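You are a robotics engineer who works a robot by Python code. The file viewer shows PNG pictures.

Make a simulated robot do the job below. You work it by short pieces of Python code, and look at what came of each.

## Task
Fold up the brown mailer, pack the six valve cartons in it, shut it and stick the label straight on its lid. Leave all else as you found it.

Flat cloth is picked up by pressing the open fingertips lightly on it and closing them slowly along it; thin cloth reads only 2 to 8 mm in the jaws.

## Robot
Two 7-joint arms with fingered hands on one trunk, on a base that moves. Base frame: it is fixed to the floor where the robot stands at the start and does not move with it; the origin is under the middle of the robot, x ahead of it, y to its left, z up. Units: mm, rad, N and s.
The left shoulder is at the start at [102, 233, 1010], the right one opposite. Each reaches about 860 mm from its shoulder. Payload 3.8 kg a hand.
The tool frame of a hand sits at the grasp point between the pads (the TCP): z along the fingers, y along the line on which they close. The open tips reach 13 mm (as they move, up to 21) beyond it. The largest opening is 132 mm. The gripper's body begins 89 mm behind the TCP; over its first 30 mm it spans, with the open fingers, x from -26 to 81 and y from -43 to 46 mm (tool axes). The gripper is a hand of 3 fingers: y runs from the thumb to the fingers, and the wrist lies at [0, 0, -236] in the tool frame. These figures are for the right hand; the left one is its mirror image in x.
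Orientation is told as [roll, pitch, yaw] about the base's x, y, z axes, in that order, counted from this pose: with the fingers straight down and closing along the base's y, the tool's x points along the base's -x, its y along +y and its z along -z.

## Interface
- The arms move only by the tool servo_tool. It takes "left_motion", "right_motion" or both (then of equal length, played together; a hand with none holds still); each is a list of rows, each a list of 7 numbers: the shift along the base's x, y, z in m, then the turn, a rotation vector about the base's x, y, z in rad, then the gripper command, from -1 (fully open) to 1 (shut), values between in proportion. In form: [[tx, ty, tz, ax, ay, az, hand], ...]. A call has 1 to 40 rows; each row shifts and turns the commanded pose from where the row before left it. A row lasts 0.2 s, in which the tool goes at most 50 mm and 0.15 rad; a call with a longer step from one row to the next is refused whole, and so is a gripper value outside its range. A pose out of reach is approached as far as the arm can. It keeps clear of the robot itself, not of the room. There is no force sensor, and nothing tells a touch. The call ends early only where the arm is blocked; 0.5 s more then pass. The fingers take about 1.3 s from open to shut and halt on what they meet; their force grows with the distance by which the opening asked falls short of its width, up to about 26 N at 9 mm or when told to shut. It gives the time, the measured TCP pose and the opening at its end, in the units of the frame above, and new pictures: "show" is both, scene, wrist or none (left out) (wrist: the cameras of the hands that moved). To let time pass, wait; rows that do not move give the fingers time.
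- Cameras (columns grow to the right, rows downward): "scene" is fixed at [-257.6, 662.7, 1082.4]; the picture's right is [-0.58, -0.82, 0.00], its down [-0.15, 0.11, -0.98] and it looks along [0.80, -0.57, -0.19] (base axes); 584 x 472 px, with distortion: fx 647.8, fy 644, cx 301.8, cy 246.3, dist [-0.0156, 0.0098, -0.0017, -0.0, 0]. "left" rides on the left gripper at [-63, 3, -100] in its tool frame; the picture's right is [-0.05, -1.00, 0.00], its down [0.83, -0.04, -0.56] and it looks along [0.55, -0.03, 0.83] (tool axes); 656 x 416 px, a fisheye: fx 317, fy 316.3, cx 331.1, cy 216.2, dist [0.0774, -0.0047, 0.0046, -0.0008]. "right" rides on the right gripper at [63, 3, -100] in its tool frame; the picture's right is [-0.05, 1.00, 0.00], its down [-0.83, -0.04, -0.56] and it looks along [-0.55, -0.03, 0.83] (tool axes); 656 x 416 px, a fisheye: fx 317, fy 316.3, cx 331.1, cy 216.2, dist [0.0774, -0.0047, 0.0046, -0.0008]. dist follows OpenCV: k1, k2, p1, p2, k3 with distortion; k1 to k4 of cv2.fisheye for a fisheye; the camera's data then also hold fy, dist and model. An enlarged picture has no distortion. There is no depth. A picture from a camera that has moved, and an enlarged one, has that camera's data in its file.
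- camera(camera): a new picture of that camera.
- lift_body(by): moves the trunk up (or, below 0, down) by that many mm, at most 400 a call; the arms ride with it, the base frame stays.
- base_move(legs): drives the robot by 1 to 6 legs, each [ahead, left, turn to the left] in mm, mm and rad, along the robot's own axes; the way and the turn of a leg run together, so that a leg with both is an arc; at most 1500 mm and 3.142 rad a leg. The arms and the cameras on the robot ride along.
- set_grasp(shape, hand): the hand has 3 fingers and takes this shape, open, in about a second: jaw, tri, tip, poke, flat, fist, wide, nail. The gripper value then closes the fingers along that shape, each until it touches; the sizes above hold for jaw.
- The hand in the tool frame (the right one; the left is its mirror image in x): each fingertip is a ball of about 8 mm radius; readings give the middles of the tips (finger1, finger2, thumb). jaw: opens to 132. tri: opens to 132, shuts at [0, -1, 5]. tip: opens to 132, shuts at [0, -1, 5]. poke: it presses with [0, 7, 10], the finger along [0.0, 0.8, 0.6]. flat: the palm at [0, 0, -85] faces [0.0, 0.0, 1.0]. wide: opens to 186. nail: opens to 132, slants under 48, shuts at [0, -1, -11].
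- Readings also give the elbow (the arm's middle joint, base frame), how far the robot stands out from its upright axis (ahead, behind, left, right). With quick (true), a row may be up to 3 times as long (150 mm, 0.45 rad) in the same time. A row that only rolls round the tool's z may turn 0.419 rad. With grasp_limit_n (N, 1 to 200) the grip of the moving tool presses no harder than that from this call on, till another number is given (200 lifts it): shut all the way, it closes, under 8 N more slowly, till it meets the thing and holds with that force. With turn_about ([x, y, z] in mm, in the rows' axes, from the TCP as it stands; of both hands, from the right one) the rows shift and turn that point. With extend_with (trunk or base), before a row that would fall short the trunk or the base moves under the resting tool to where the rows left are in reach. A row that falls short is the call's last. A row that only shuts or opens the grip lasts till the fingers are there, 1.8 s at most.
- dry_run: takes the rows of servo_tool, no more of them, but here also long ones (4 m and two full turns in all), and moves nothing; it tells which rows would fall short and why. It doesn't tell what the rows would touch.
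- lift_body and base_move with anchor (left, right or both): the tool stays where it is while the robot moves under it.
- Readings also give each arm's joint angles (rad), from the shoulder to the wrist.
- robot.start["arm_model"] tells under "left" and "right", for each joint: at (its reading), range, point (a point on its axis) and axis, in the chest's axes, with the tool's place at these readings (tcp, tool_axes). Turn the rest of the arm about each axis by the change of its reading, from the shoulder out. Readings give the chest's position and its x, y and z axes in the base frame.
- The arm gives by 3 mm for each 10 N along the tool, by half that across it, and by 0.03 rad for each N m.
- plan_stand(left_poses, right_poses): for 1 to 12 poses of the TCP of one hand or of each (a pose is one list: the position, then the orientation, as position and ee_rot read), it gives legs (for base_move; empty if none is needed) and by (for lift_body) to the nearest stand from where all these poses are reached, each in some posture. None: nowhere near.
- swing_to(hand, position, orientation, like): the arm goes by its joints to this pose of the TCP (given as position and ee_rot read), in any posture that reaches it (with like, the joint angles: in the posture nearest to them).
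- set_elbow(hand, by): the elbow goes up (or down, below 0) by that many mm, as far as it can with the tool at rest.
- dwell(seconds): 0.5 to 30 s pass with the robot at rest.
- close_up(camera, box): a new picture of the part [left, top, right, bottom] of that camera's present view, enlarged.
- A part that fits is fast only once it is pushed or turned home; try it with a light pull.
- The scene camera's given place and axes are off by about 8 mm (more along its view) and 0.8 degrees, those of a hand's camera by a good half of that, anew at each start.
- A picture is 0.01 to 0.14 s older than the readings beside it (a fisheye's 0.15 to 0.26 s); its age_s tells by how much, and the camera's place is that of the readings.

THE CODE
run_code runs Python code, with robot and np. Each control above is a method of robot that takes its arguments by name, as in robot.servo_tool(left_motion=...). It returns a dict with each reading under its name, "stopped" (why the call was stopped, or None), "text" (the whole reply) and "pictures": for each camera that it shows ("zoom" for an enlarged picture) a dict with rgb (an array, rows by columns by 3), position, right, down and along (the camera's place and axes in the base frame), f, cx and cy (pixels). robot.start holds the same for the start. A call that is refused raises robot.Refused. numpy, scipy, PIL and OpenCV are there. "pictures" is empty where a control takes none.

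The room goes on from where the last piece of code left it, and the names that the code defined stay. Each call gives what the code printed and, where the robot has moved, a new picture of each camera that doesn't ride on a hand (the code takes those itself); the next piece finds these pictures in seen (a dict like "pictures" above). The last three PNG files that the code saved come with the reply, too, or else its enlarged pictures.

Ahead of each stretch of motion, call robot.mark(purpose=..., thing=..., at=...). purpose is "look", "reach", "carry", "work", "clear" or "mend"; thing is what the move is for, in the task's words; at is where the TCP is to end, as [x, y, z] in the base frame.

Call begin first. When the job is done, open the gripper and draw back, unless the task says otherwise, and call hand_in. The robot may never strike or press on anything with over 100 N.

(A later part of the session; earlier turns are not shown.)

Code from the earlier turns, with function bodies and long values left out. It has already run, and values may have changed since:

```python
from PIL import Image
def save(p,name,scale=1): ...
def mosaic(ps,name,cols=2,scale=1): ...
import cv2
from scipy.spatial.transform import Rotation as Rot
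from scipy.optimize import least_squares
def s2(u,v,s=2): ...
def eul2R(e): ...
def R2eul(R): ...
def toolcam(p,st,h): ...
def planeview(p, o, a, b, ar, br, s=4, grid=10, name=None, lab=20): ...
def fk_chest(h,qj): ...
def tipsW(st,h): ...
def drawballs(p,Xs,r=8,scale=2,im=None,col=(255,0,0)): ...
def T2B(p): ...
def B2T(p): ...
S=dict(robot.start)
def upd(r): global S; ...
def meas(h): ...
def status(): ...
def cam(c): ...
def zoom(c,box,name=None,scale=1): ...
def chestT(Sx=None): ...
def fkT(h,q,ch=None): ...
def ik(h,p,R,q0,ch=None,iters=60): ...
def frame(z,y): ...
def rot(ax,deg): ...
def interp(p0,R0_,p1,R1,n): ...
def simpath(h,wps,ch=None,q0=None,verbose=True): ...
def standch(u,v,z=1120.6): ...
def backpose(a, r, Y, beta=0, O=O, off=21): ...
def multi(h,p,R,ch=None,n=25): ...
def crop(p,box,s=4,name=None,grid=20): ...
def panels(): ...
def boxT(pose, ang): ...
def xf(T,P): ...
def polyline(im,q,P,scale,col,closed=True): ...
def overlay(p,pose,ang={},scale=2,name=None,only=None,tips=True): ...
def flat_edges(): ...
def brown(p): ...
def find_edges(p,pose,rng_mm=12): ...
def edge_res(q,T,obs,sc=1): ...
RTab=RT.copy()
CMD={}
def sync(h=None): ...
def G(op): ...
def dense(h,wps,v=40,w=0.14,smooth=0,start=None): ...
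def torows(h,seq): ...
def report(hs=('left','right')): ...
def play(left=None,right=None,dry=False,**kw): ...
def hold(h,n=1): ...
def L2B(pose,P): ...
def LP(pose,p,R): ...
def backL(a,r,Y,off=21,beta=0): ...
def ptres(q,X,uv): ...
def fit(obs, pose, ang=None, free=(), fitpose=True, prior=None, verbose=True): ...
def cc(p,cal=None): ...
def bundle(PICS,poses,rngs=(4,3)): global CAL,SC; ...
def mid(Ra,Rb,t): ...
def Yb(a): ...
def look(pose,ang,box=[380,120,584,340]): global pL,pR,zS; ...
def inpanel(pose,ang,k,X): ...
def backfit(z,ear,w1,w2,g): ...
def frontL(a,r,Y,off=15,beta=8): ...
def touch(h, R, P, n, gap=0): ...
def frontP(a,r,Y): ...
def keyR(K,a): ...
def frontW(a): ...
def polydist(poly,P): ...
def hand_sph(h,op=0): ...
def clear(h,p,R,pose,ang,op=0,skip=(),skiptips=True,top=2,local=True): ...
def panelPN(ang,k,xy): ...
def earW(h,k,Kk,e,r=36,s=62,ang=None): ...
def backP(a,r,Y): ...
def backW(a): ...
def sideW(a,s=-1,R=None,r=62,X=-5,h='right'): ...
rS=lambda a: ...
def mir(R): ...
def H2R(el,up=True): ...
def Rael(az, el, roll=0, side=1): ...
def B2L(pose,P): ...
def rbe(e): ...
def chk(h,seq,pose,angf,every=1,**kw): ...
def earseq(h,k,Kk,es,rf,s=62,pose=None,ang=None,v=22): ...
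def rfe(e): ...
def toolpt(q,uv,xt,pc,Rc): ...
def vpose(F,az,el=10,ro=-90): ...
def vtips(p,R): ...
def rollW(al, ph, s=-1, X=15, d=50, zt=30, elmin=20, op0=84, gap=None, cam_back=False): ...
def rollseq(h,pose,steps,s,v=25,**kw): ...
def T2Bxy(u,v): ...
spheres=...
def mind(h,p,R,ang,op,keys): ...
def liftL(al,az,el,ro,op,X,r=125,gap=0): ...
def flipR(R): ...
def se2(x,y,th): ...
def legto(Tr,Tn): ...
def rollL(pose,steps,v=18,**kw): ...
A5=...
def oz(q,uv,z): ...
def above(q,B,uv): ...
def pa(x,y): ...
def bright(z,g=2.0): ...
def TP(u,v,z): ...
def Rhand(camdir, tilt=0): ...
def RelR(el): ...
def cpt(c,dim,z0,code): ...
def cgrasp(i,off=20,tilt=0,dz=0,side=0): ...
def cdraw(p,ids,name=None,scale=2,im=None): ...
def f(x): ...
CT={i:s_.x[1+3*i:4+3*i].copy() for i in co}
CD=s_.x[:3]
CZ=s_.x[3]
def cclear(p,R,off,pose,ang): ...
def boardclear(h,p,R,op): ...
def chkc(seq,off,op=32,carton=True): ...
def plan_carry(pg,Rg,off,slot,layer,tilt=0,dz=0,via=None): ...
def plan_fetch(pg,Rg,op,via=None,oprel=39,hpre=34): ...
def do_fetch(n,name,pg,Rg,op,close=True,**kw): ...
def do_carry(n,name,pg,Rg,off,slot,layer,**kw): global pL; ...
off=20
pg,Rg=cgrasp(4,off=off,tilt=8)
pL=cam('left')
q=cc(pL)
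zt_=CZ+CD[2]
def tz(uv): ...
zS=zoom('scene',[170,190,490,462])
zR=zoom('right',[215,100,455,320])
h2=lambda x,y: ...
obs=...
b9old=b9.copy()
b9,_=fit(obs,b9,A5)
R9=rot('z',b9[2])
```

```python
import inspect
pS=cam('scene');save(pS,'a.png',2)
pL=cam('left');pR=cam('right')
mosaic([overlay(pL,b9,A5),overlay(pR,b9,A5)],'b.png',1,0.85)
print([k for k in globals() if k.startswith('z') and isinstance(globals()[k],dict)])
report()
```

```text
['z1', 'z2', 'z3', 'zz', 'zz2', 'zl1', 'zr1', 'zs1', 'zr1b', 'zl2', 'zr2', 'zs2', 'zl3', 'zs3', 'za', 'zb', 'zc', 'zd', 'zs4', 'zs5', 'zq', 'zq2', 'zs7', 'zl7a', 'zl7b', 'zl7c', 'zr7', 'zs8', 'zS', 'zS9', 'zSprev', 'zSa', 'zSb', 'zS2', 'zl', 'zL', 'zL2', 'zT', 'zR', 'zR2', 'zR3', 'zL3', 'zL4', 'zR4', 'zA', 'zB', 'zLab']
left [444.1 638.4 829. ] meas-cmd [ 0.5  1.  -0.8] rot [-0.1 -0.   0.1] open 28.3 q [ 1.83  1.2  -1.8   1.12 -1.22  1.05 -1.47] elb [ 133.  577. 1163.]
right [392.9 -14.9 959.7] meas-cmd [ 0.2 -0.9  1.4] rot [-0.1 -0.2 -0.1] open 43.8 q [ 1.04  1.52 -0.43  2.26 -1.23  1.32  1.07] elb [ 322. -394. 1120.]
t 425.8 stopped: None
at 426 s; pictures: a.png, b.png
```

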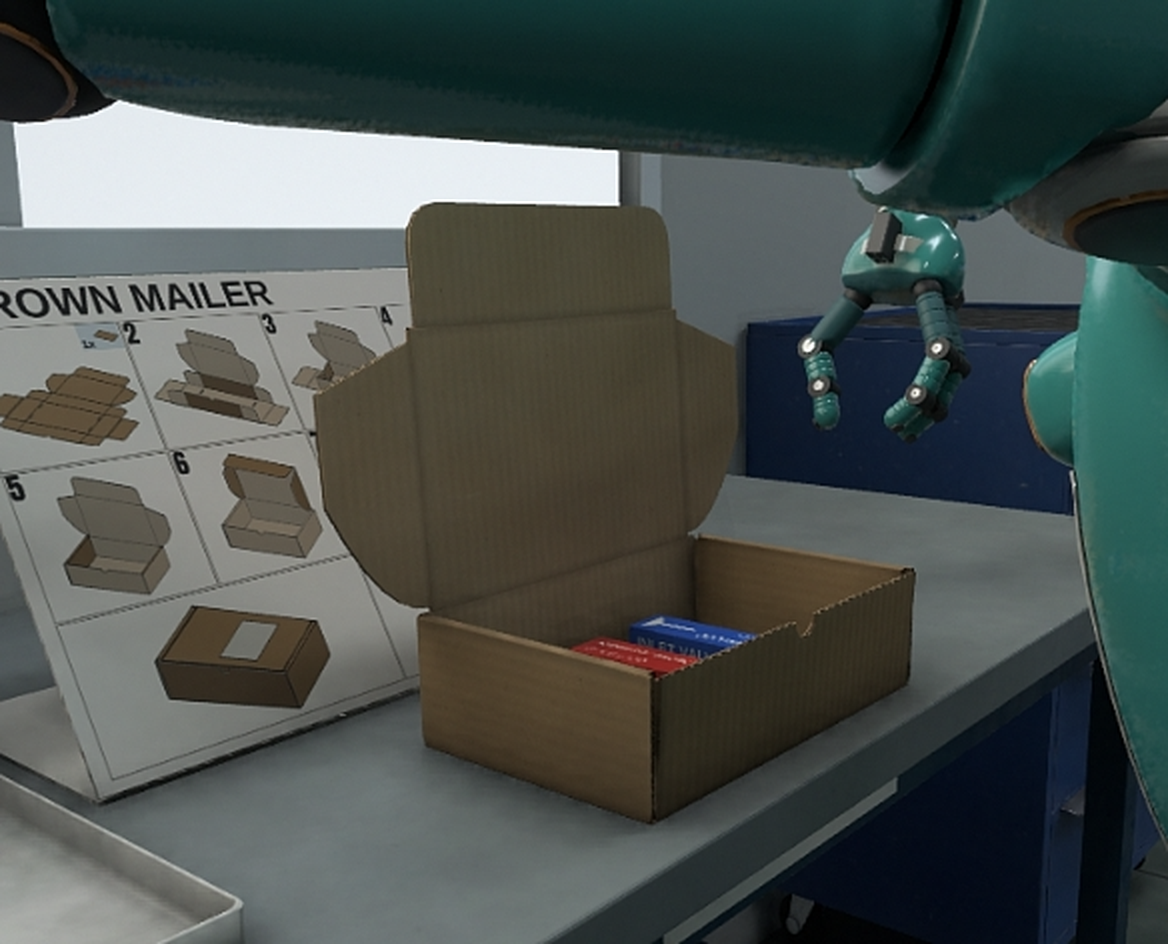

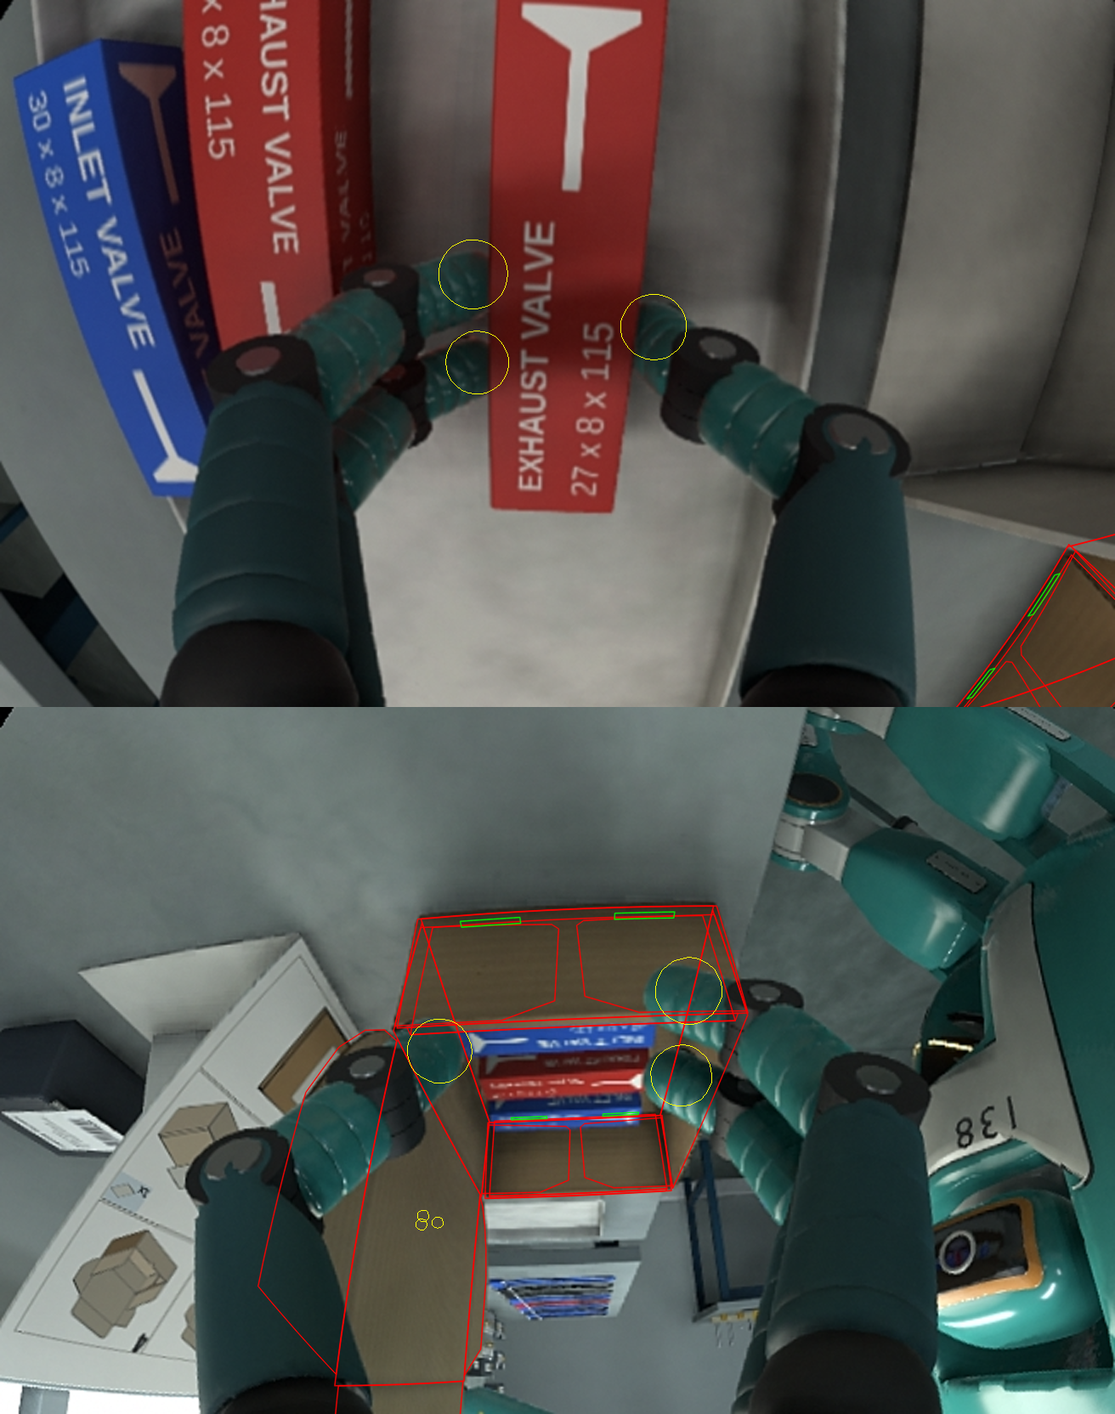

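```python
XC=6;SL=[-52,9,68]
r=do_carry(4,'exhaust',pg,Rg,13,0,1,tilt=8,via=[(TP(455,480,915),Rg,1.0)])
pR=cam('right');zS=zoom('scene',[170,190,490,462]);mosaic([overlay(pL,b9,A5),overlay(pR,b9,A5)],'a.png',1,0.85);overlay(zS,b9,A5,scale=2,name='b.png')
```

```text
21 rows; hand [(20, 'inR', 'dipT+'), (22, 'inR', 'dipT+')] board (42, 'pipT') carton [(15, 'back'), (15, 'back')]
21 rows; dry: every row is in reach
left fingertips at the last pose, as now bent (base frame): [[347.0, 175.0, 859.0], [324.0, 169.0, 855.0], [346.0, 129.0, 858.0]]
left [340.4 149.3 861.2] meas-cmd [ 0.2 -0.6 -0.6] rot [0.3 0.1 0.1] open 27.8 q [ 2.19  0.6  -1.74  2.02 -1.6   1.14  0.25] elb [ 259.  405. 1226.]
t 430.4 stopped: None
at 430 s; pictures: scene, a.png, b.png
```

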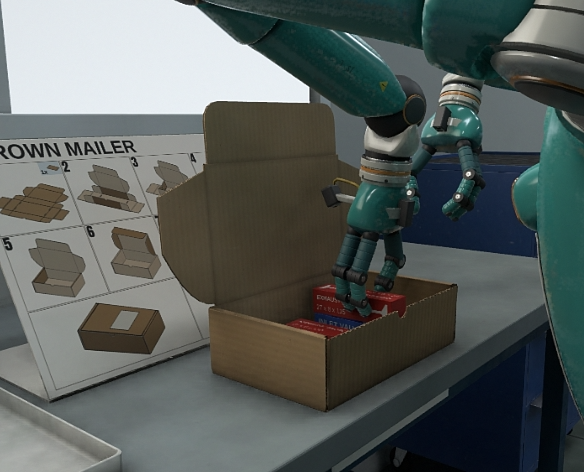

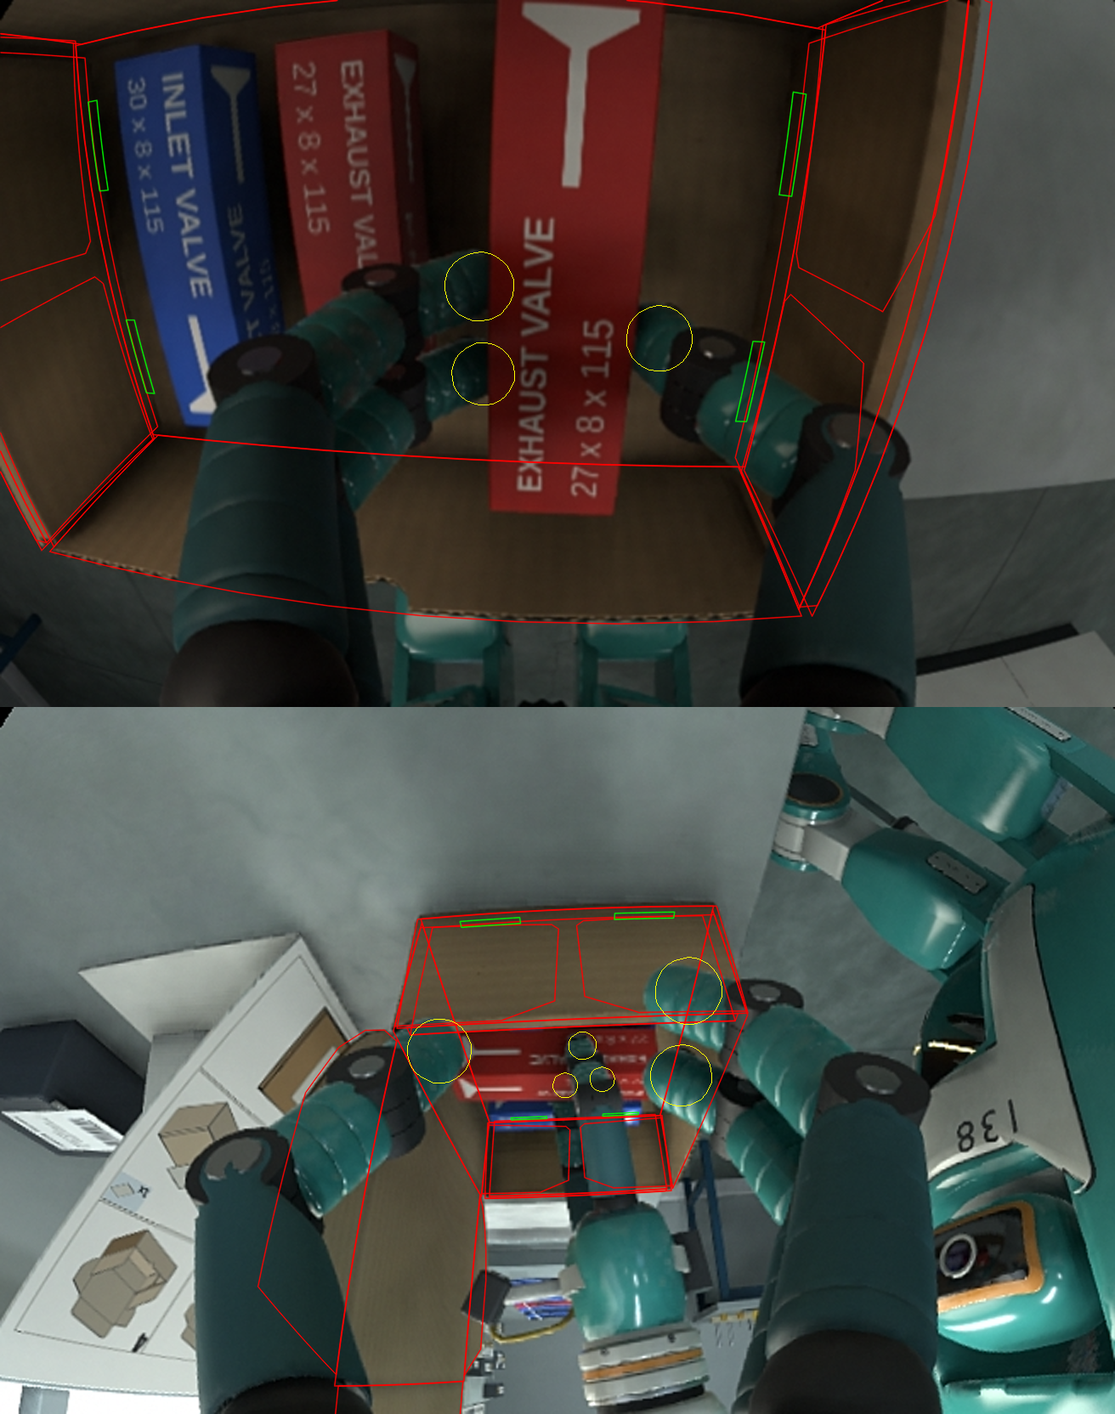

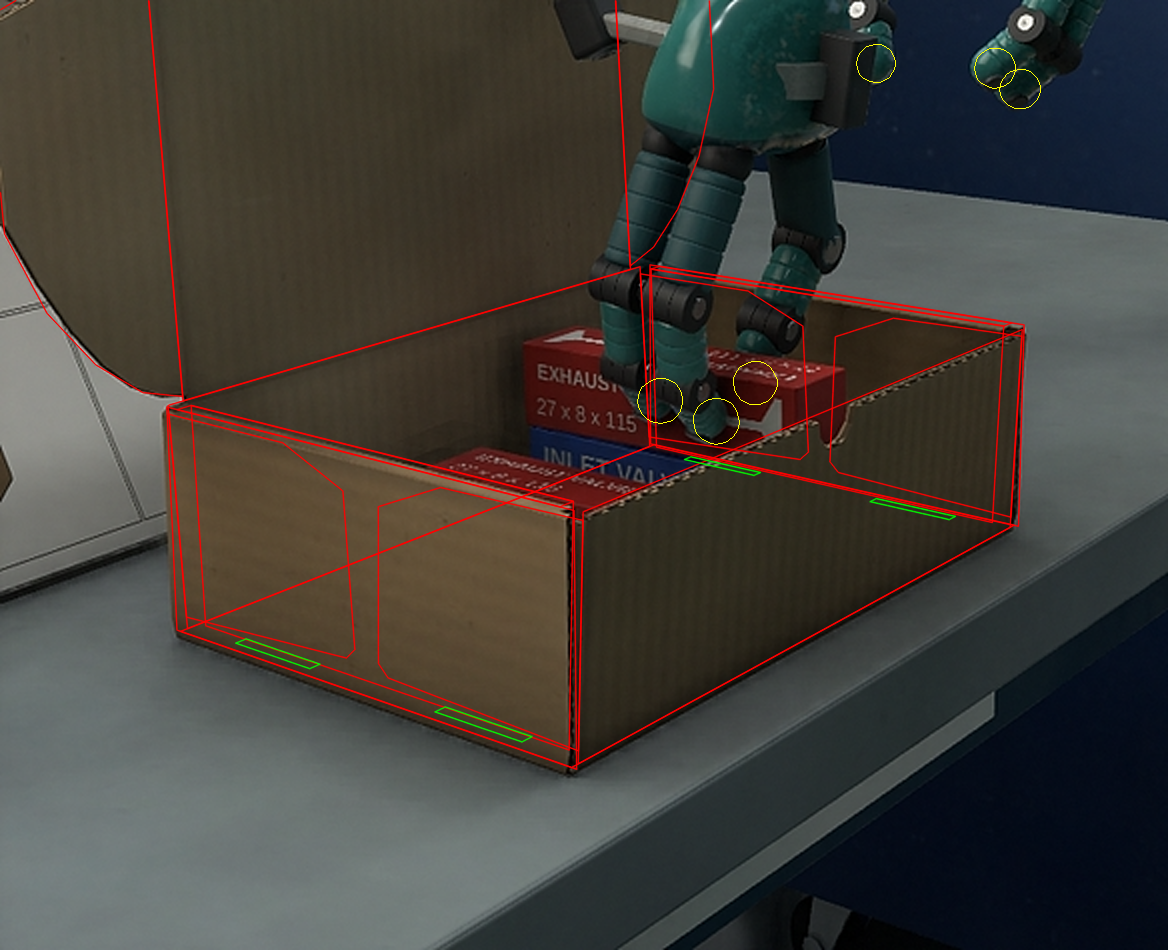

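```python
pg,Rg=cgrasp(5,-8,14,2,-1)
a,tr,dn=plan_fetch(pg,Rg,38,via=[(TP(455,480,915),Rg,G(38))],oprel=39,hpre=26)
chkc(a+tr+dn,0,carton=False)
r=play(left=a+tr+dn,dry=True)
if 'every row' in r['text']:
    robot.mark(purpose='reach',thing='valve carton 5 of 6 (exhaust)',at=pg.round().tolist())
    r=play(left=a+tr)
    pL=cam('left');im=cdraw(pL,[5,6]);drawballs(cc(pL),tipsW(pL['S'],'left'),8,2,im,(255,255,0));Image.fromarray(im).save('a.png')
```

```text
25 rows; hand [(18, 'inR', 'dipT+'), (18, 'inR', 'dipT+')] board (79, 'pipT') carton 
25 rows; dry: every row is in reach
left fingertips at the last pose, as now bent (base frame): [[479.0, 736.0, 830.0], [456.0, 732.0, 824.0], [475.0, 691.0, 828.0]]
left [470.4 713.2 860.3] meas-cmd [-0.4  1.6  2.5] rot [ 0. -0. -0.] open 38.2 q [ 1.76  1.1  -1.73  0.69 -1.08  1.1  -1.82] elb [ 157.  566. 1145.]
t 435.9 stopped: None
at 436 s; pictures: scene, a.png
```

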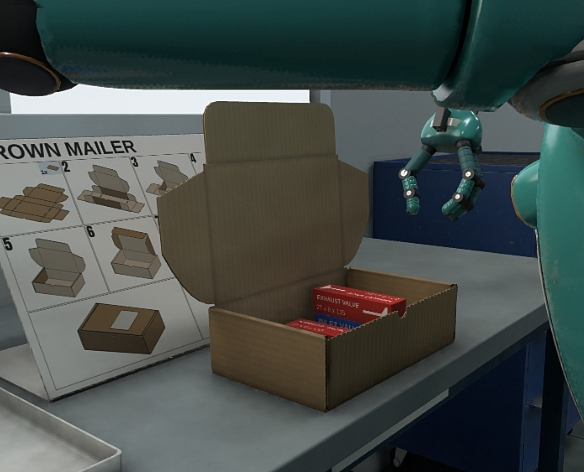

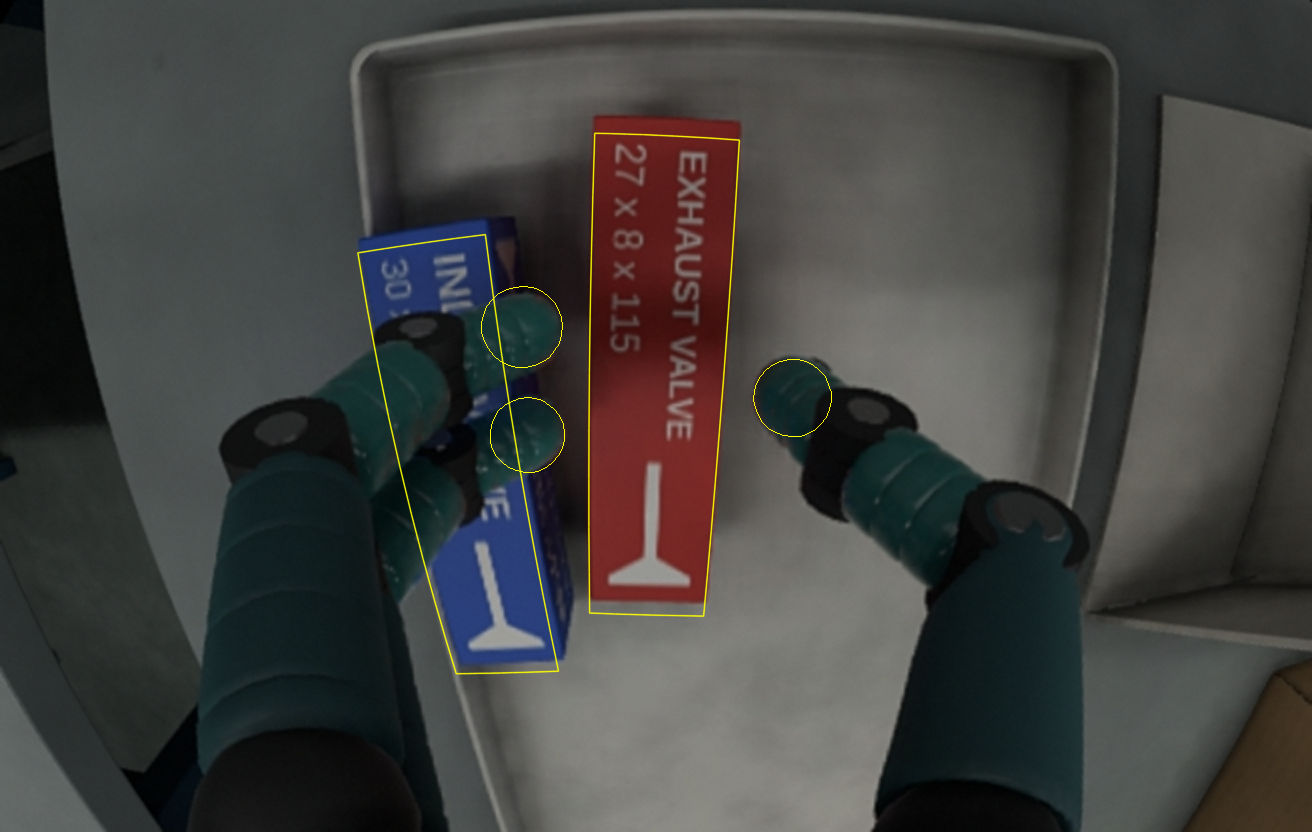

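```python
def cfit(p,i,uvs):
    q=cc(p);codes=((1,1,1),(1,-1,1),(-1,-1,1),(-1,1,1))
    f=lambda x:np.concatenate([ptres(q,cpt(x,CD,CZ,k),np.array(h2(*uv),float)) for k,uv in zip(codes,uvs) if uv is not None])
    s=least_squares(f,CT[i]);print(i,s.x.round(1),s.fun.round(1));CT[i]=s.x
cfit(pL,5,[(594,116),(741,122),(705,601),(590,600)])
cfit(pL,6,[(359,240),(490,218),(564,659),(458,663)])
def cdist(i,P):
    c=CT[i];th=np.radians(c[2]);a=np.array([np.cos(th),np.sin(th)]);b=np.array([-a[1],a[0]])
    T=P@RTab;d=T[:,:2]-c[:2];L=np.c_[d@a,d@b,P[:,2]-(CZ+16)]
    e=np.abs(L)-np.array(CD)/2
    return np.linalg.norm(np.maximum(e,0),axis=1)+np.minimum(e.max(1),0)
def cgap(p,R,op,ids):
    s,n=hand_sph('left',op);W=s[:,:3]@R.T+p
    for i in ids:
        d=cdist(i,W)-s[:,3];k=np.argsort(d)[:4];print(' C',i,[(n[j],round(float(d[j]),1)) for j in k])
for off,side,dz in((-8,-1,2),(-8,-1.5,3),(-12,-1.5,3)):
    p_,R_=cgrasp(5,off,14,dz,side);print(off,side,dz,(p_-CMD['left'][0]).round(1));cgap(p_,R_,38,[5,6])
print(tipsW(S,'left')-meas('left')[0], (tipsW(S,'left')-meas('left')[0])@meas('left')[1])
```

```text
5 [637.  564.4  -4.9] [ 0.2 -0.4 -0.3 -0.2  0.1  0.6  0.   0.1]
6 [616.5 613.9   2.3] [ 0.2 -0.6 -0.4 -0.1 -0.3  0.5  0.4  0.4]
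-8 -1 2 [  4.    0.5 -26. ]
 C 5 [('tip1', 3.1), ('tip2', 3.1), ('tipT', 5.1), ('tip2+', 7.7)]
 C 6 [('tip2+', -4.6), ('tip1+', 0.4), ('tip2', 1.3), ('dip2', 1.5)]
-8 -1.5 3 [  4.1  -0.  -25. ]
 C 5 [('tip1', 2.6), ('tip2', 2.6), ('tipT', 5.6), ('tip2+', 7.2)]
 C 6 [('tip2+', -4.0), ('tip1+', 1.5), ('tip2', 1.8), ('dip2', 2.5)]
-12 -1.5 3 [  8.1   0.7 -25. ]
 C 5 [('tip1', 2.6), ('tip2', 2.6), ('tipT', 5.6), ('tip2+', 7.2)]
 C 6 [('tip2+', -3.5), ('tip1+', 1.9), ('tip2', 2.3), ('dip2', 2.5)]
[[  8.598  28.777  -3.516]
 [-14.866  24.556  -6.694]
 [  5.799 -27.711  -4.026]] [[-12.3  26.8   6.7]
 [ 11.6  26.8   4. ]
 [  0.2 -28.3   4.1]]
at 436 s; pictures: none, as the robot has not moved
```

```python
def cgrasp2(i,off,tilt,dz,side,roll):
    p_,R_=cgrasp(i,off,tilt,dz,side);az=np.radians(CT[i][2]+15.2);return p_,rot([np.cos(az),np.sin(az),0],roll)@R_
for off,tilt,side,dz,roll,op in((-12,14,-2.5,3,0,38),(-12,14,-2.5,2,4,38),(-12,12,-2.5,3,3,38),(-12,12,-2.5,4,0,38)):
    p_,R_=cgrasp2(5,off,tilt,dz,side,roll);s,n=hand_sph('left',op);print(off,tilt,side,dz,roll,'tip z below top',(CZ+31.9-(s[:3,:3]@R_.T+p_)[:,2]).round(1));cgap(p_,R_,op,[5,6])
print(spheres('left')[:9].round(1))
```

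```text
-12 14 -2.5 3 0 tip z below top [3.4 9.2 5.4]
 C 5 [('tip1', 1.6), ('tip2', 1.6), ('tip2+', 6.2), ('tipT', 6.6)]
 C 6 [('tip2+', -2.6), ('dip2', 2.5), ('tip1+', 2.6), ('tip2', 3.3)]
-12 14 -2.5 2 4 tip z below top [2.6 8.3 8.3]
 C 5 [('tip1', 1.6), ('tip2', 2.0), ('tip2+', 6.1), ('tipT', 6.3)]
 C 6 [('tip2+', -2.0), ('tip2', 2.8), ('tip1+', 3.9), ('dip2', 4.1)]
-12 12 -2.5 3 3 tip z below top [2.5 7.4 6.9]
 C 5 [('tip1', 1.7), ('tip2', 1.9), ('tip2+', 6.3), ('tipT', 6.4)]
 C 6 [('tip2+', -1.7), ('tip2', 2.9), ('tip1+', 3.8), ('dip2', 5.0)]
-12 12 -2.5 4 0 tip z below top [2.9 7.9 4.4]
 C 5 [('tip2', 1.6), ('tip1', 1.6), ('tip2+', 6.4), ('tipT', 6.6)]
 C 6 [('tip2+', -2.2), ('tip1+', 3.0), ('tip2', 3.3), ('dip2', 4.1)]
[[-12.    2.    4.    7. ]
 [ 12.    2.    4.    7. ]
 [ -0.   -1.    2.    8. ]
 [-12.   17.5 -15.5   8. ]
 [ 12.   17.5 -15.5   8. ]
 [ -0.  -17.  -17.    9. ]
 [-12.   32.  -44.    9. ]
 [ 12.   32.  -44.    9. ]
 [ -0.  -40.  -41.   10.5]]
at 436 s; pictures: none, as the robot has not moved
```

```python
def plan_carry(pg,Rg,off,slot,layer,tilt=0,dz=0,via=None,roll=0):
    Rp=R9@rot('x',roll)@Rhand(0,tilt);zt=27+dz+32*layer-0.5;X=XC-off;Y=SL[slot]
    up=dense('left',[(pg+[0,0,12],Rg,1.0,12),(pg+[0,0,40],Rg,1.0,28)],start=(pg,Rg,1.0))
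    Xs=min(X-14,-10)
    w=(via or [])+[(TP(362,345,940),mid(Rg,Rp,.68),1.0),(L2B(b9,(Xs,min(Y+70,130),134)),Rp,1.0),(L2B(b9,(X,Y,112+10*layer)),Rp,1.0),(L2B(b9,(X,Y,zt+36)),Rp,1.0,30)]
    tr=dense('left',w,v=44,w=0.147,smooth=2,start=up[-1])
    dn=dense('left',[(L2B(b9,(X,Y,zt+10)),Rp,1.0,26),(L2B(b9,(X,Y,zt)),Rp,1.0,6)],start=tr[-1])
    return up+tr+dn
pg,Rg=cgrasp2(5,-12,14,2,-3,4)
e=meas('left')[0]-CMD['left'][0];pgc=pg-e*np.array([1,1,.6])
dn=dense('left',[(pgc+[0,0,14],Rg,G(38),14),(pgc,Rg,G(38),7)])
r=play(left=dn+[(pgc,Rg,1.0)]*2)
print((meas('left')[0]-pg).round(1))
pL=cam('left');im=cdraw(pL,[5,6]);drawballs(cc(pL),tipsW(pL['S'],'left'),8,2,im,(255,255,0));Image.fromarray(im).save('a.png')
ca=plan_carry(pgc,Rg,-12,1,1,tilt=14,dz=2,roll=4,via=[(TP(470,500,915),Rg,1.0)]);chkc(ca,-12)
```

```text
left [481.  710.4 834.2] meas-cmd [1.5 1.1 3.9] rot [ 0.2 -0.  -0.1] open 28.4 q [ 1.74  1.05 -1.77  0.7  -1.14  1.02 -1.75] elb [ 164.  557. 1136.]
t 438.4 stopped: None
[ 1.9 -0.5  2.4]
22 rows; hand [(20, 'lid', 'cam'), (21, 'lid', 'cam')] board (78, 'pipT') carton [(13, 'back'), (13, 'back')]
at 438 s; pictures: scene, a.png
```

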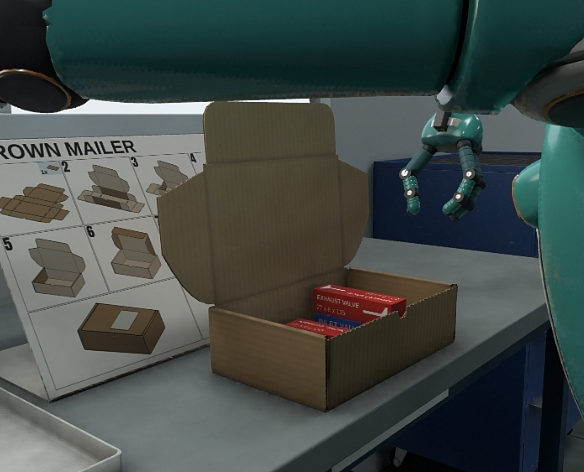

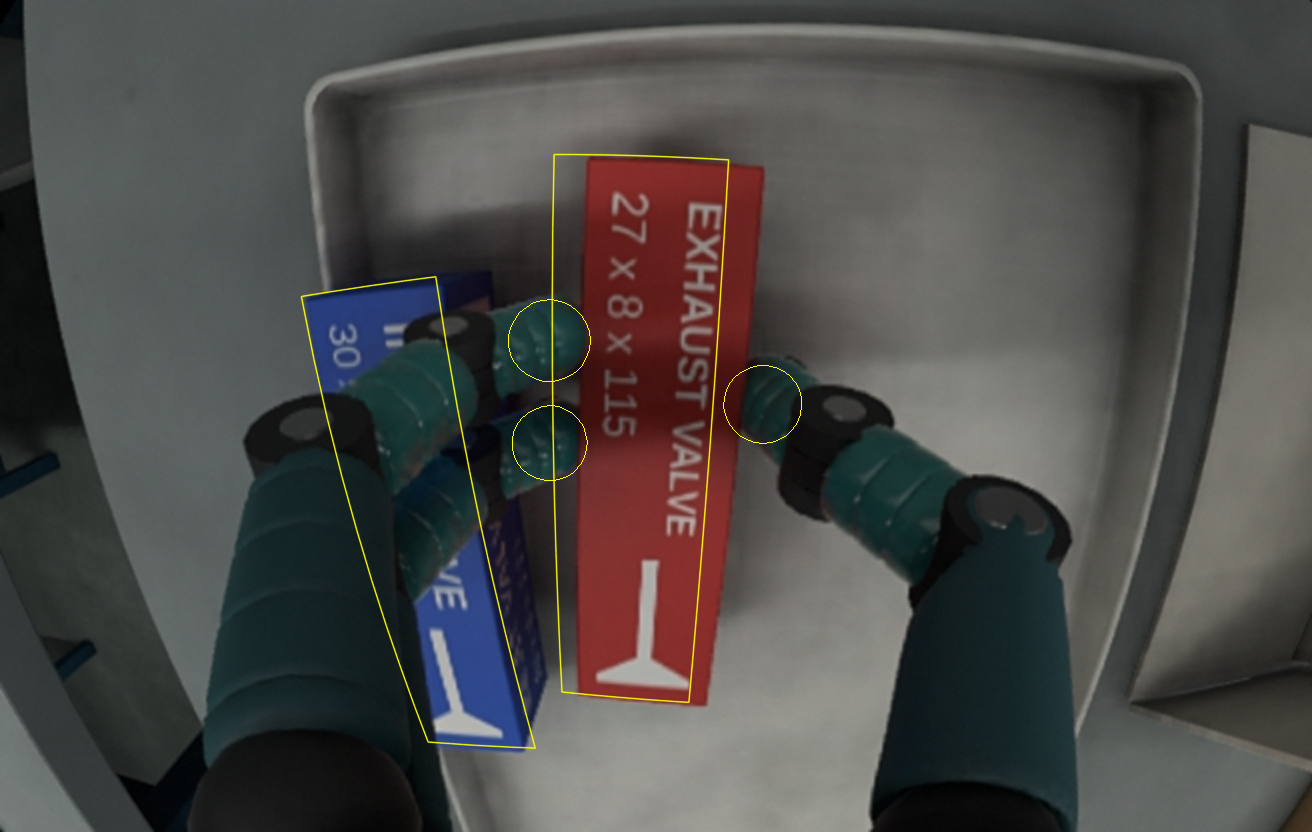

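```python
print('tips below top',(CZ+31.9-tipsW(S,'left')[:,2]).round(1))
cfit(pL,5,[(588,157),(764,167),(706,705),(577,696)])
pm,Rm=meas('left');cen=cpt(CT[5],CD,CZ,(0,0,.5));Cin=(cen-pm)@Rm;Rc5=Rm.T@rot('z',CT[5][2]+15.2);print('carton centre in tool',Cin.round(1))
def hdraw(p,Cin,Rc,name,scale=2):
    q=cc(p);im=np.ascontiguousarray(cv2.resize(p['rgb'].astype(np.uint8),None,fx=scale,fy=scale,interpolation=cv2.INTER_CUBIC));pm,Rm=meas('left')
    P=np.array([[a*61.6,b*15.9,16] for a,b in((1,1),(1,-1),(-1,-1),(-1,1))])@Rc.T+Cin
    polyline(im,q,P@Rm.T+pm,scale,(255,255,0));Image.fromarray(im).save(name)
robot.mark(purpose='carry',thing='valve carton 5 of 6 (exhaust)',at=ca[-1][0].round().tolist())
r=play(left=ca[:2])
pL=cam('left');hdraw(pL,Cin,Rc5,'a.png')
```

```text
tips below top [0.9 5.3 5.6]
5 [635.7 559.   -5.8] [ 0.   0.  -0.1  0.1 -0.2  0.1  0.3 -0.4]
carton centre in tool [17.9 -2.8 11.2]
left [478.1 710.4 868.7] meas-cmd [-1.4  1.1 -1.6] rot [ 0.  -0.1 -0.4] open 28.4 q [ 1.81  1.1  -1.76  0.75 -1.16  1.08 -1.74] elb [ 160.  561. 1157.]
t 439.3 stopped: None
at 439 s; pictures: scene, a.png
```

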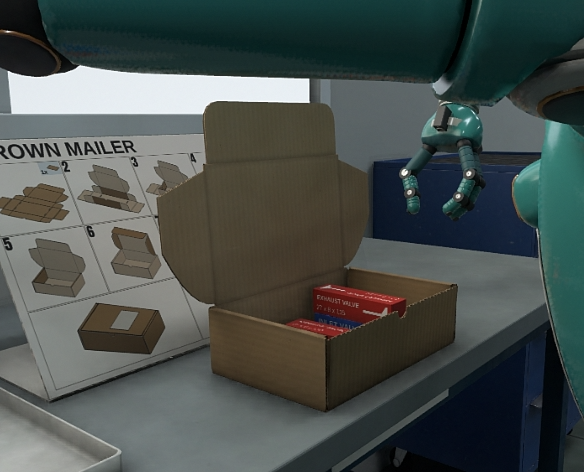

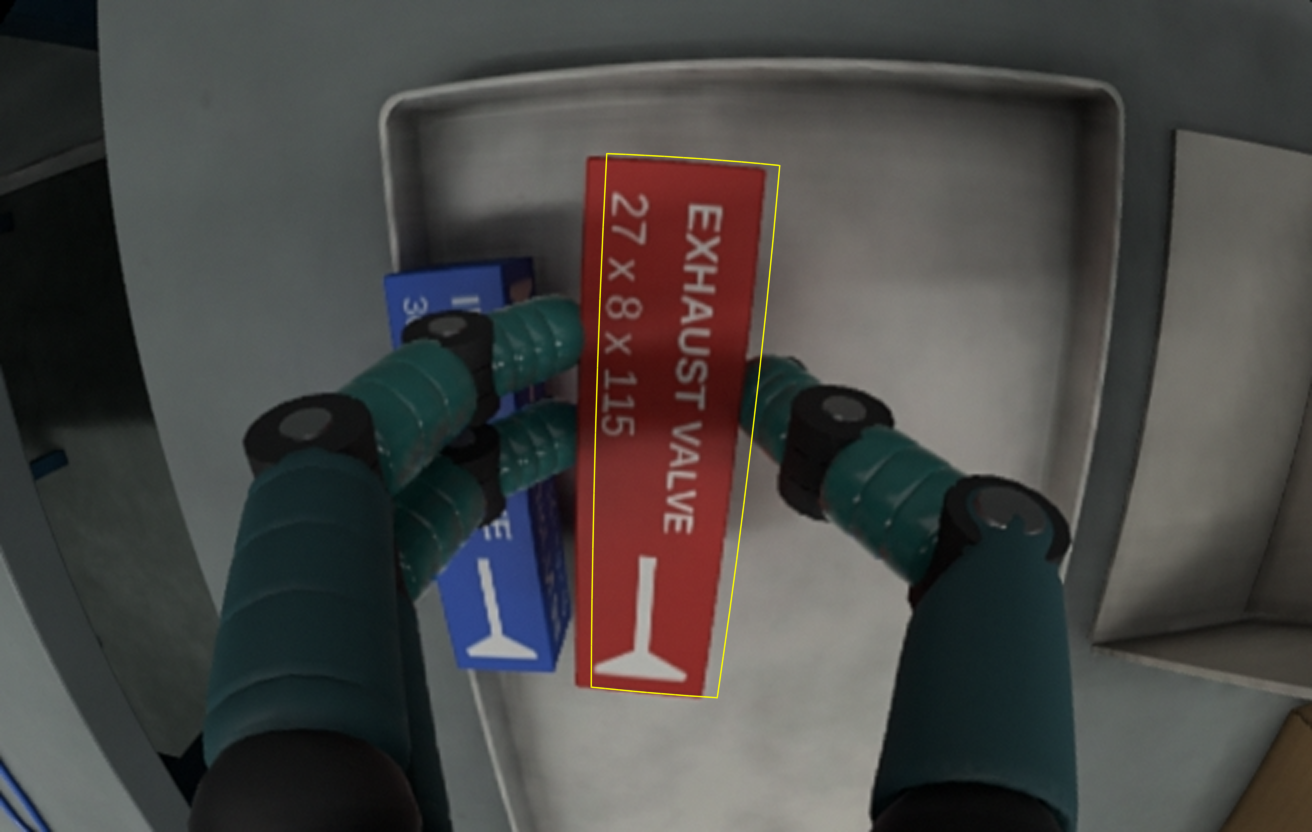

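```python
def inhand(p,uvs,Cin,Rc):
    q=cc(p);pm,Rm=meas('left')
    def f(x):
        P=np.array([[a*61.6,b*15.9,16] for a,b in((1,1),(1,-1),(-1,-1),(-1,1))])@(Rot.from_rotvec(x[3:]).as_matrix()@Rc).T+x[:3]
        W=P@Rm.T+pm
        return np.r_[np.concatenate([ptres(q,w,h2(*uv)) for w,uv in zip(W,uvs)]),x[3:]*3]
    s=least_squares(f,np.r_[Cin,0,0,0]);print(s.x[:3].round(1),np.degrees(s.x[3:]).round(1),s.fun.round(1));return s.x[:3],Rot.from_rotvec(s.x[3:]).as_matrix()@Rc
Cin2,Rc2=inhand(pL,[(587,157),(765,168),(702,696),(576,686)],Cin,Rc5)
pe,Re,_=ca[-1]
print('would end at',B2L(b9,pe+Re@Cin2).round(1),np.degrees(Rot.from_matrix(R9.T@Re@Rc2).as_rotvec()).round(1))
```

```text
[18.2  0.8 10. ] [-0.9 -2.   0.4] [ 0.  -0.1 -0.   0.1 -0.1  0.   0.1  0.  -0.  -0.1  0. ]
would end at [ 2.8 10.7 46.5] [ 0.8 -1.9 -1.2]
at 439 s; pictures: none, as the robot has not moved
```

```python
def plan_carry2(Cin,Rc,slot,via,Rg,z=47.8):
    Rp=R9@Rc.T;P=np.array([XC,SL[slot],z])-Rc.T@Cin;X,Y,zt=P
    w=via+[(TP(362,345,940),mid(Rg,Rp,.68),1.0),(L2B(b9,(min(X-14,-10),min(Y+70,130),134)),Rp,1.0),(L2B(b9,(X,Y,122)),Rp,1.0),(L2B(b9,(X,Y,zt+36)),Rp,1.0,30)]
    tr=dense('left',w,v=42,w=0.147,smooth=2)
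    dn=dense('left',[(L2B(b9,(X,Y,zt+10)),Rp,1.0,26),(L2B(b9,(X,Y,zt)),Rp,1.0,6)],start=tr[-1]);print('TCP',P.round(1))
    return tr+dn
ca=plan_carry2(Cin2,Rc2,1,[(TP(470,500,915),Rg,1.0)],Rg)
print(sorted(clear('left',p,R,b9,A5,op=32,local=False,skiptips=False,top=1)[0] for p,R,g in ca)[:2],min(boardclear('left',p,R,32) for p,R,g in ca))
r=play(left=ca,dry=True)
if 'every row' in r['text']:
    r=play(left=ca)
    pL=cam('left');zS=zoom('scene',[170,190,490,462]);overlay(pL,b9,A5,name='a.png');overlay(zS,b9,A5,scale=2,name='b.png')
```

```text
TCP [21.7  7.8 61.4]
[(13, 'lid', 'cam'), (13, 'lid', 'cam')] (78, 'pipT')
20 rows; dry: every row is in reach
left fingertips at the last pose, as now bent (base frame): [[359.0, 240.0, 863.0], [336.0, 235.0, 858.0], [359.0, 195.0, 859.0]]
left [354.8 215.1 864.6] meas-cmd [ 1.6  0.2 -0.1] rot [ 0.1 -0.1  0.1] open 27.7 q [ 2.2   0.73 -1.81  2.09 -1.67  1.16  0.21] elb [ 242.  444. 1234.]
t 443.7 stopped: None
at 444 s; pictures: scene, a.png, b.png
```

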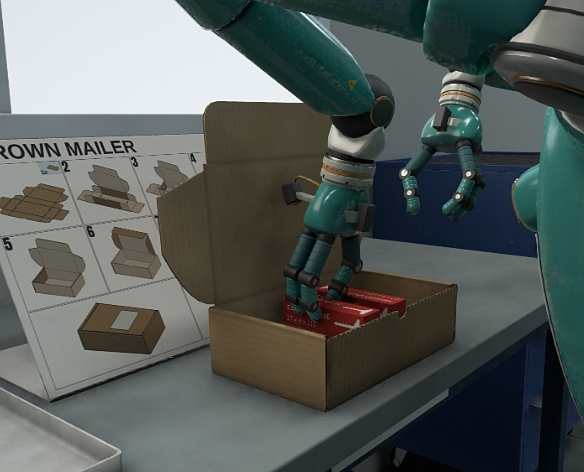

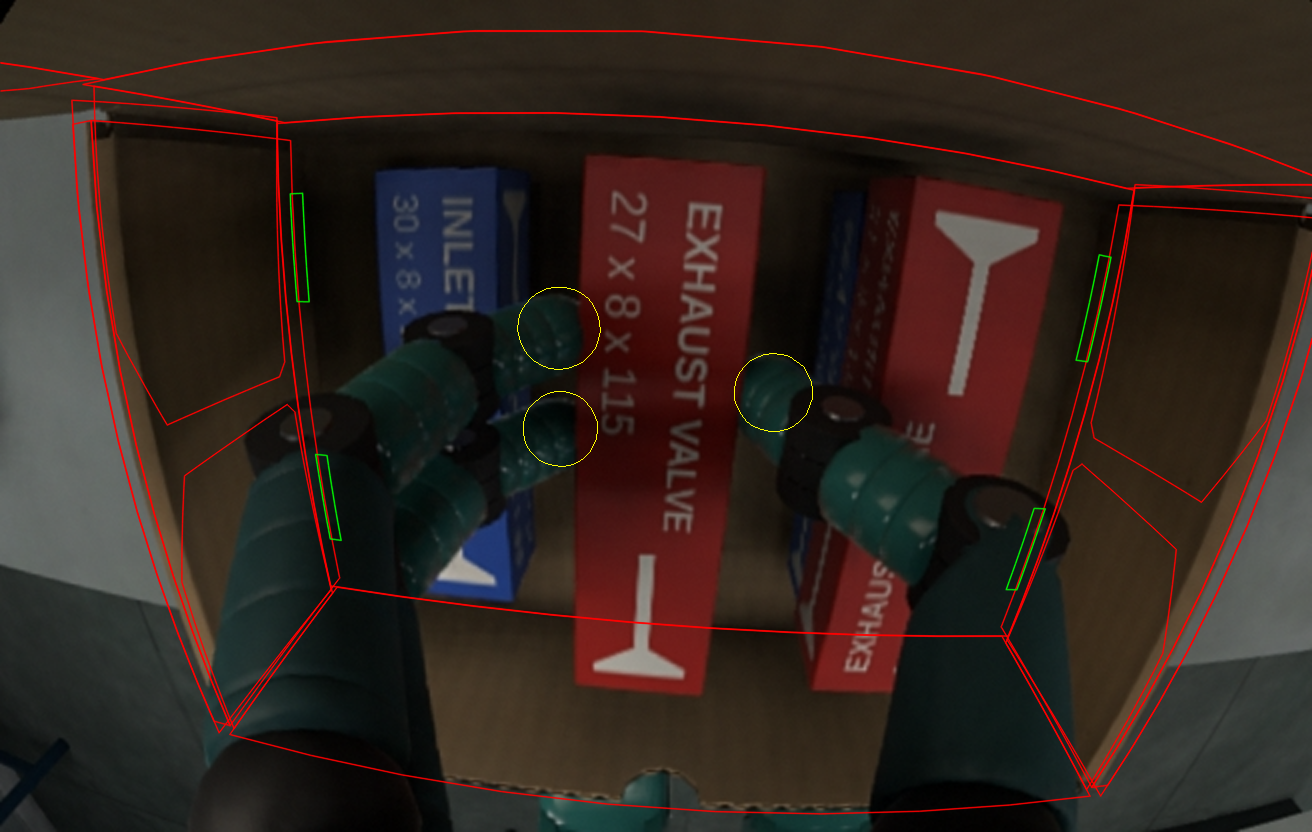

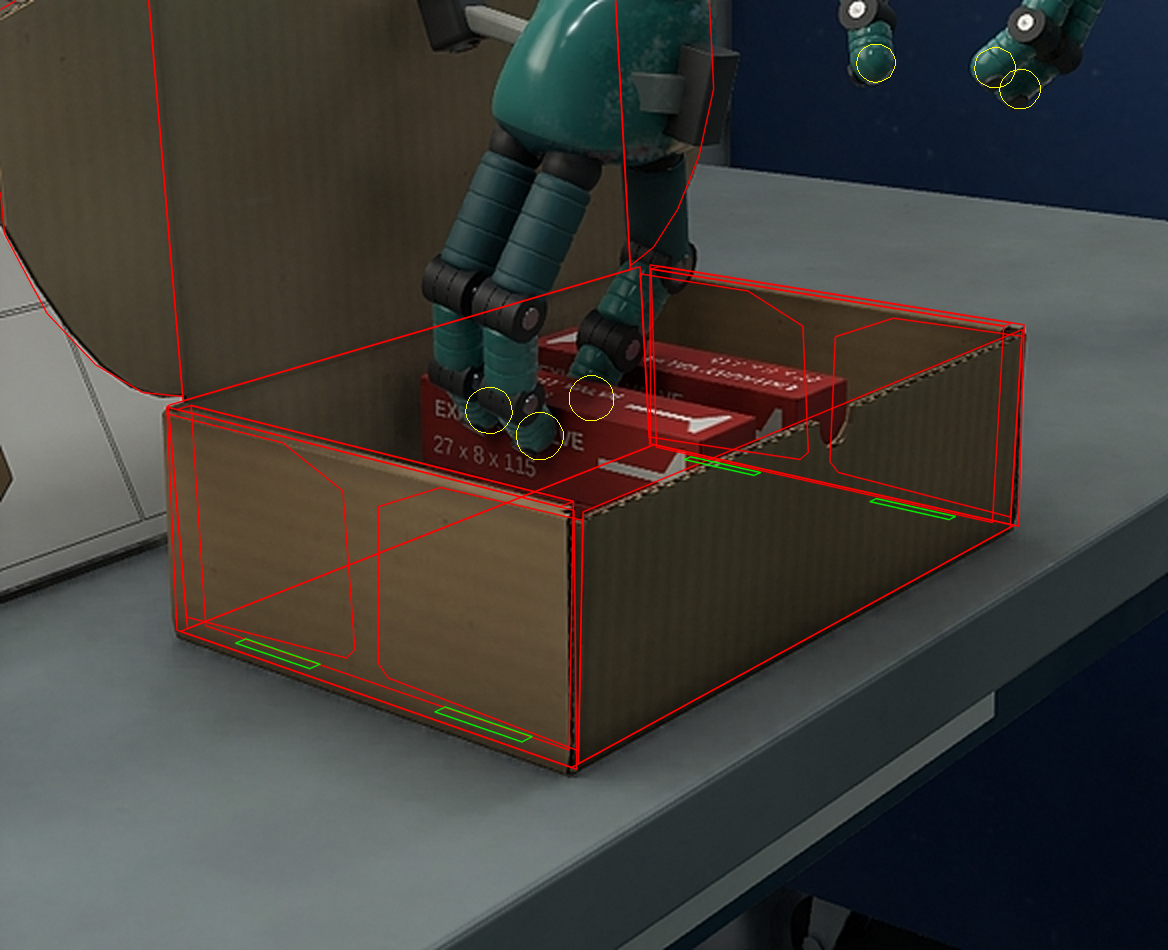

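```python
pg,Rg=cgrasp2(6,8,6,4,0,3)
s,n=hand_sph('left',40);print('tip below top',(CZ+31.9-(s[:3,:3]@Rg.T+pg)[:,2]).round(1))
a,tr,dn=plan_fetch(pg,Rg,42,via=[(TP(465,510,915),Rg,G(42))],oprel=37,hpre=26)
chkc(a+tr+dn,0,carton=False)
r=play(left=a+tr+dn,dry=True)
if 'every row' in r['text']:
    robot.mark(purpose='reach',thing='valve carton 6 of 6 (inlet)',at=pg.round().tolist())
    r=play(left=a+tr)
    pL=cam('left');im=cdraw(pL,[6]);drawballs(cc(pL),tipsW(pL['S'],'left'),8,2,im,(255,255,0))
    polyline(im,cc(pL),np.array([TP(349,635,823),TP(725,635,823),TP(725,433,823),TP(349,433,823)]),2,(0,255,0));Image.fromarray(im).save('a.png')
```

```text
tip below top [2.8 5.3 6. ]
24 rows; hand [(13, 'lid', 'cam'), (13, 'lid', 'cam')] board (110, 'pipT') carton 
24 rows; dry: every row is in reach
left fingertips at the last pose, as now bent (base frame): [[431.0, 777.0, 831.0], [408.0, 770.0, 828.0], [433.0, 732.0, 828.0]]
left [425.5 751.1 858.5] meas-cmd [-0.8 -0.5 -1.3] rot [-0.1 -0.1 -0.2] open 40.4 q [ 1.77  1.05 -1.8   0.49 -1.06  1.26 -1.82] elb [ 166.  556. 1136.]
t 449.2 stopped: None
at 449 s; pictures: scene, a.png
```

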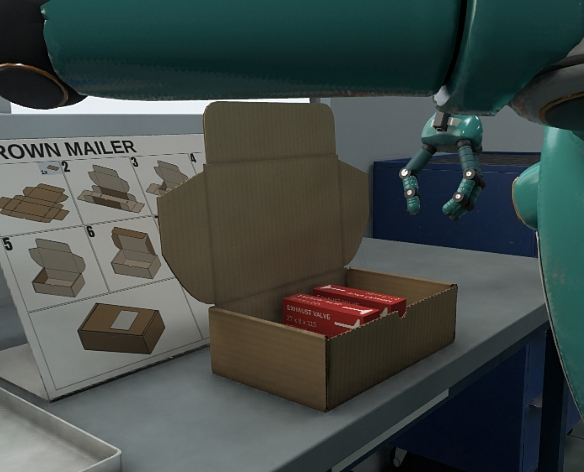

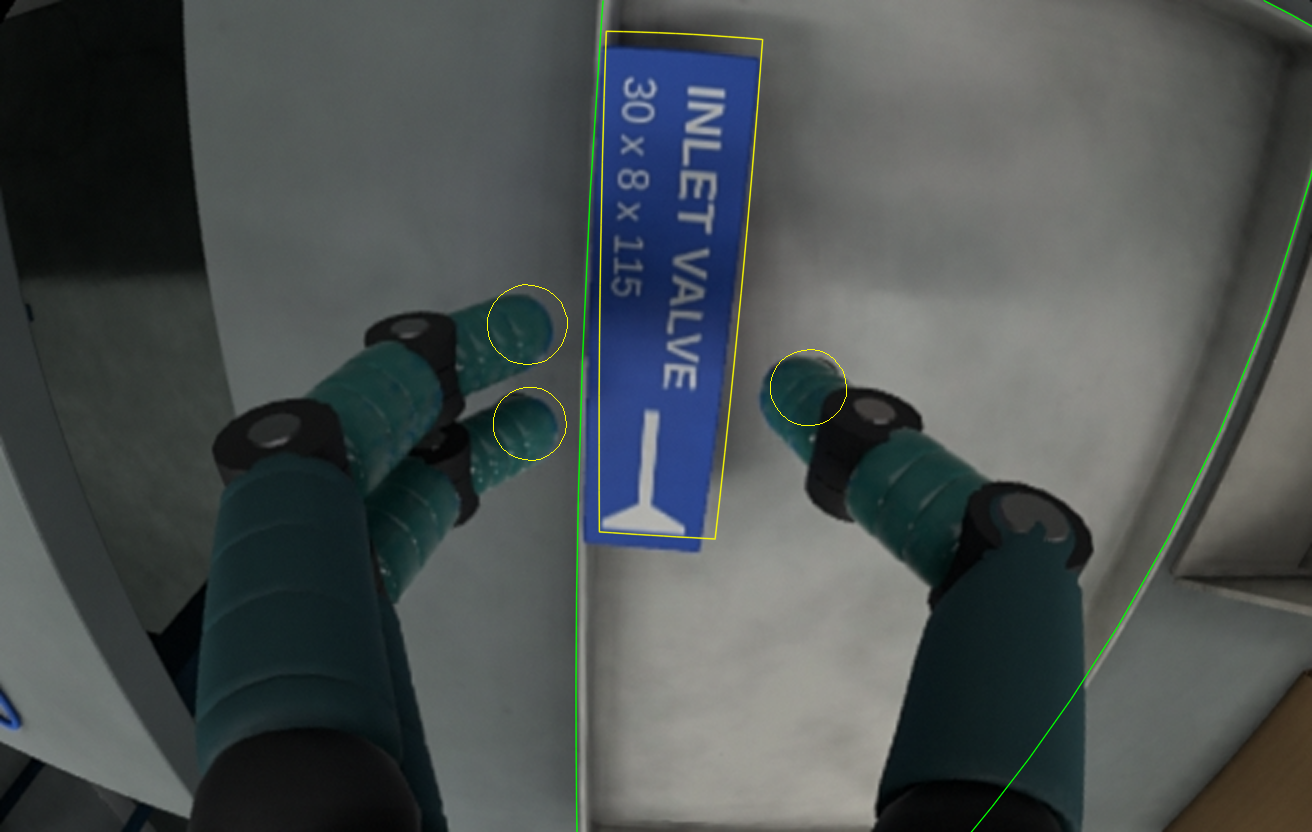

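```python
r=robot.camera(camera='left');print([k for k in r.keys()]);print(r['text'][:600])
cfit(pL,6,[(604,46),(759,58),(701,551),(584,543)])
```

```text
['stopped', 'text', 'taken', 'pictures']
taken
6 [612.3 615.6   0.7] [-0.1  0.4 -0.   0.4 -0.3 -0.2  0.5 -0.7]
at 449 s; pictures: none, as the robot has not moved
```

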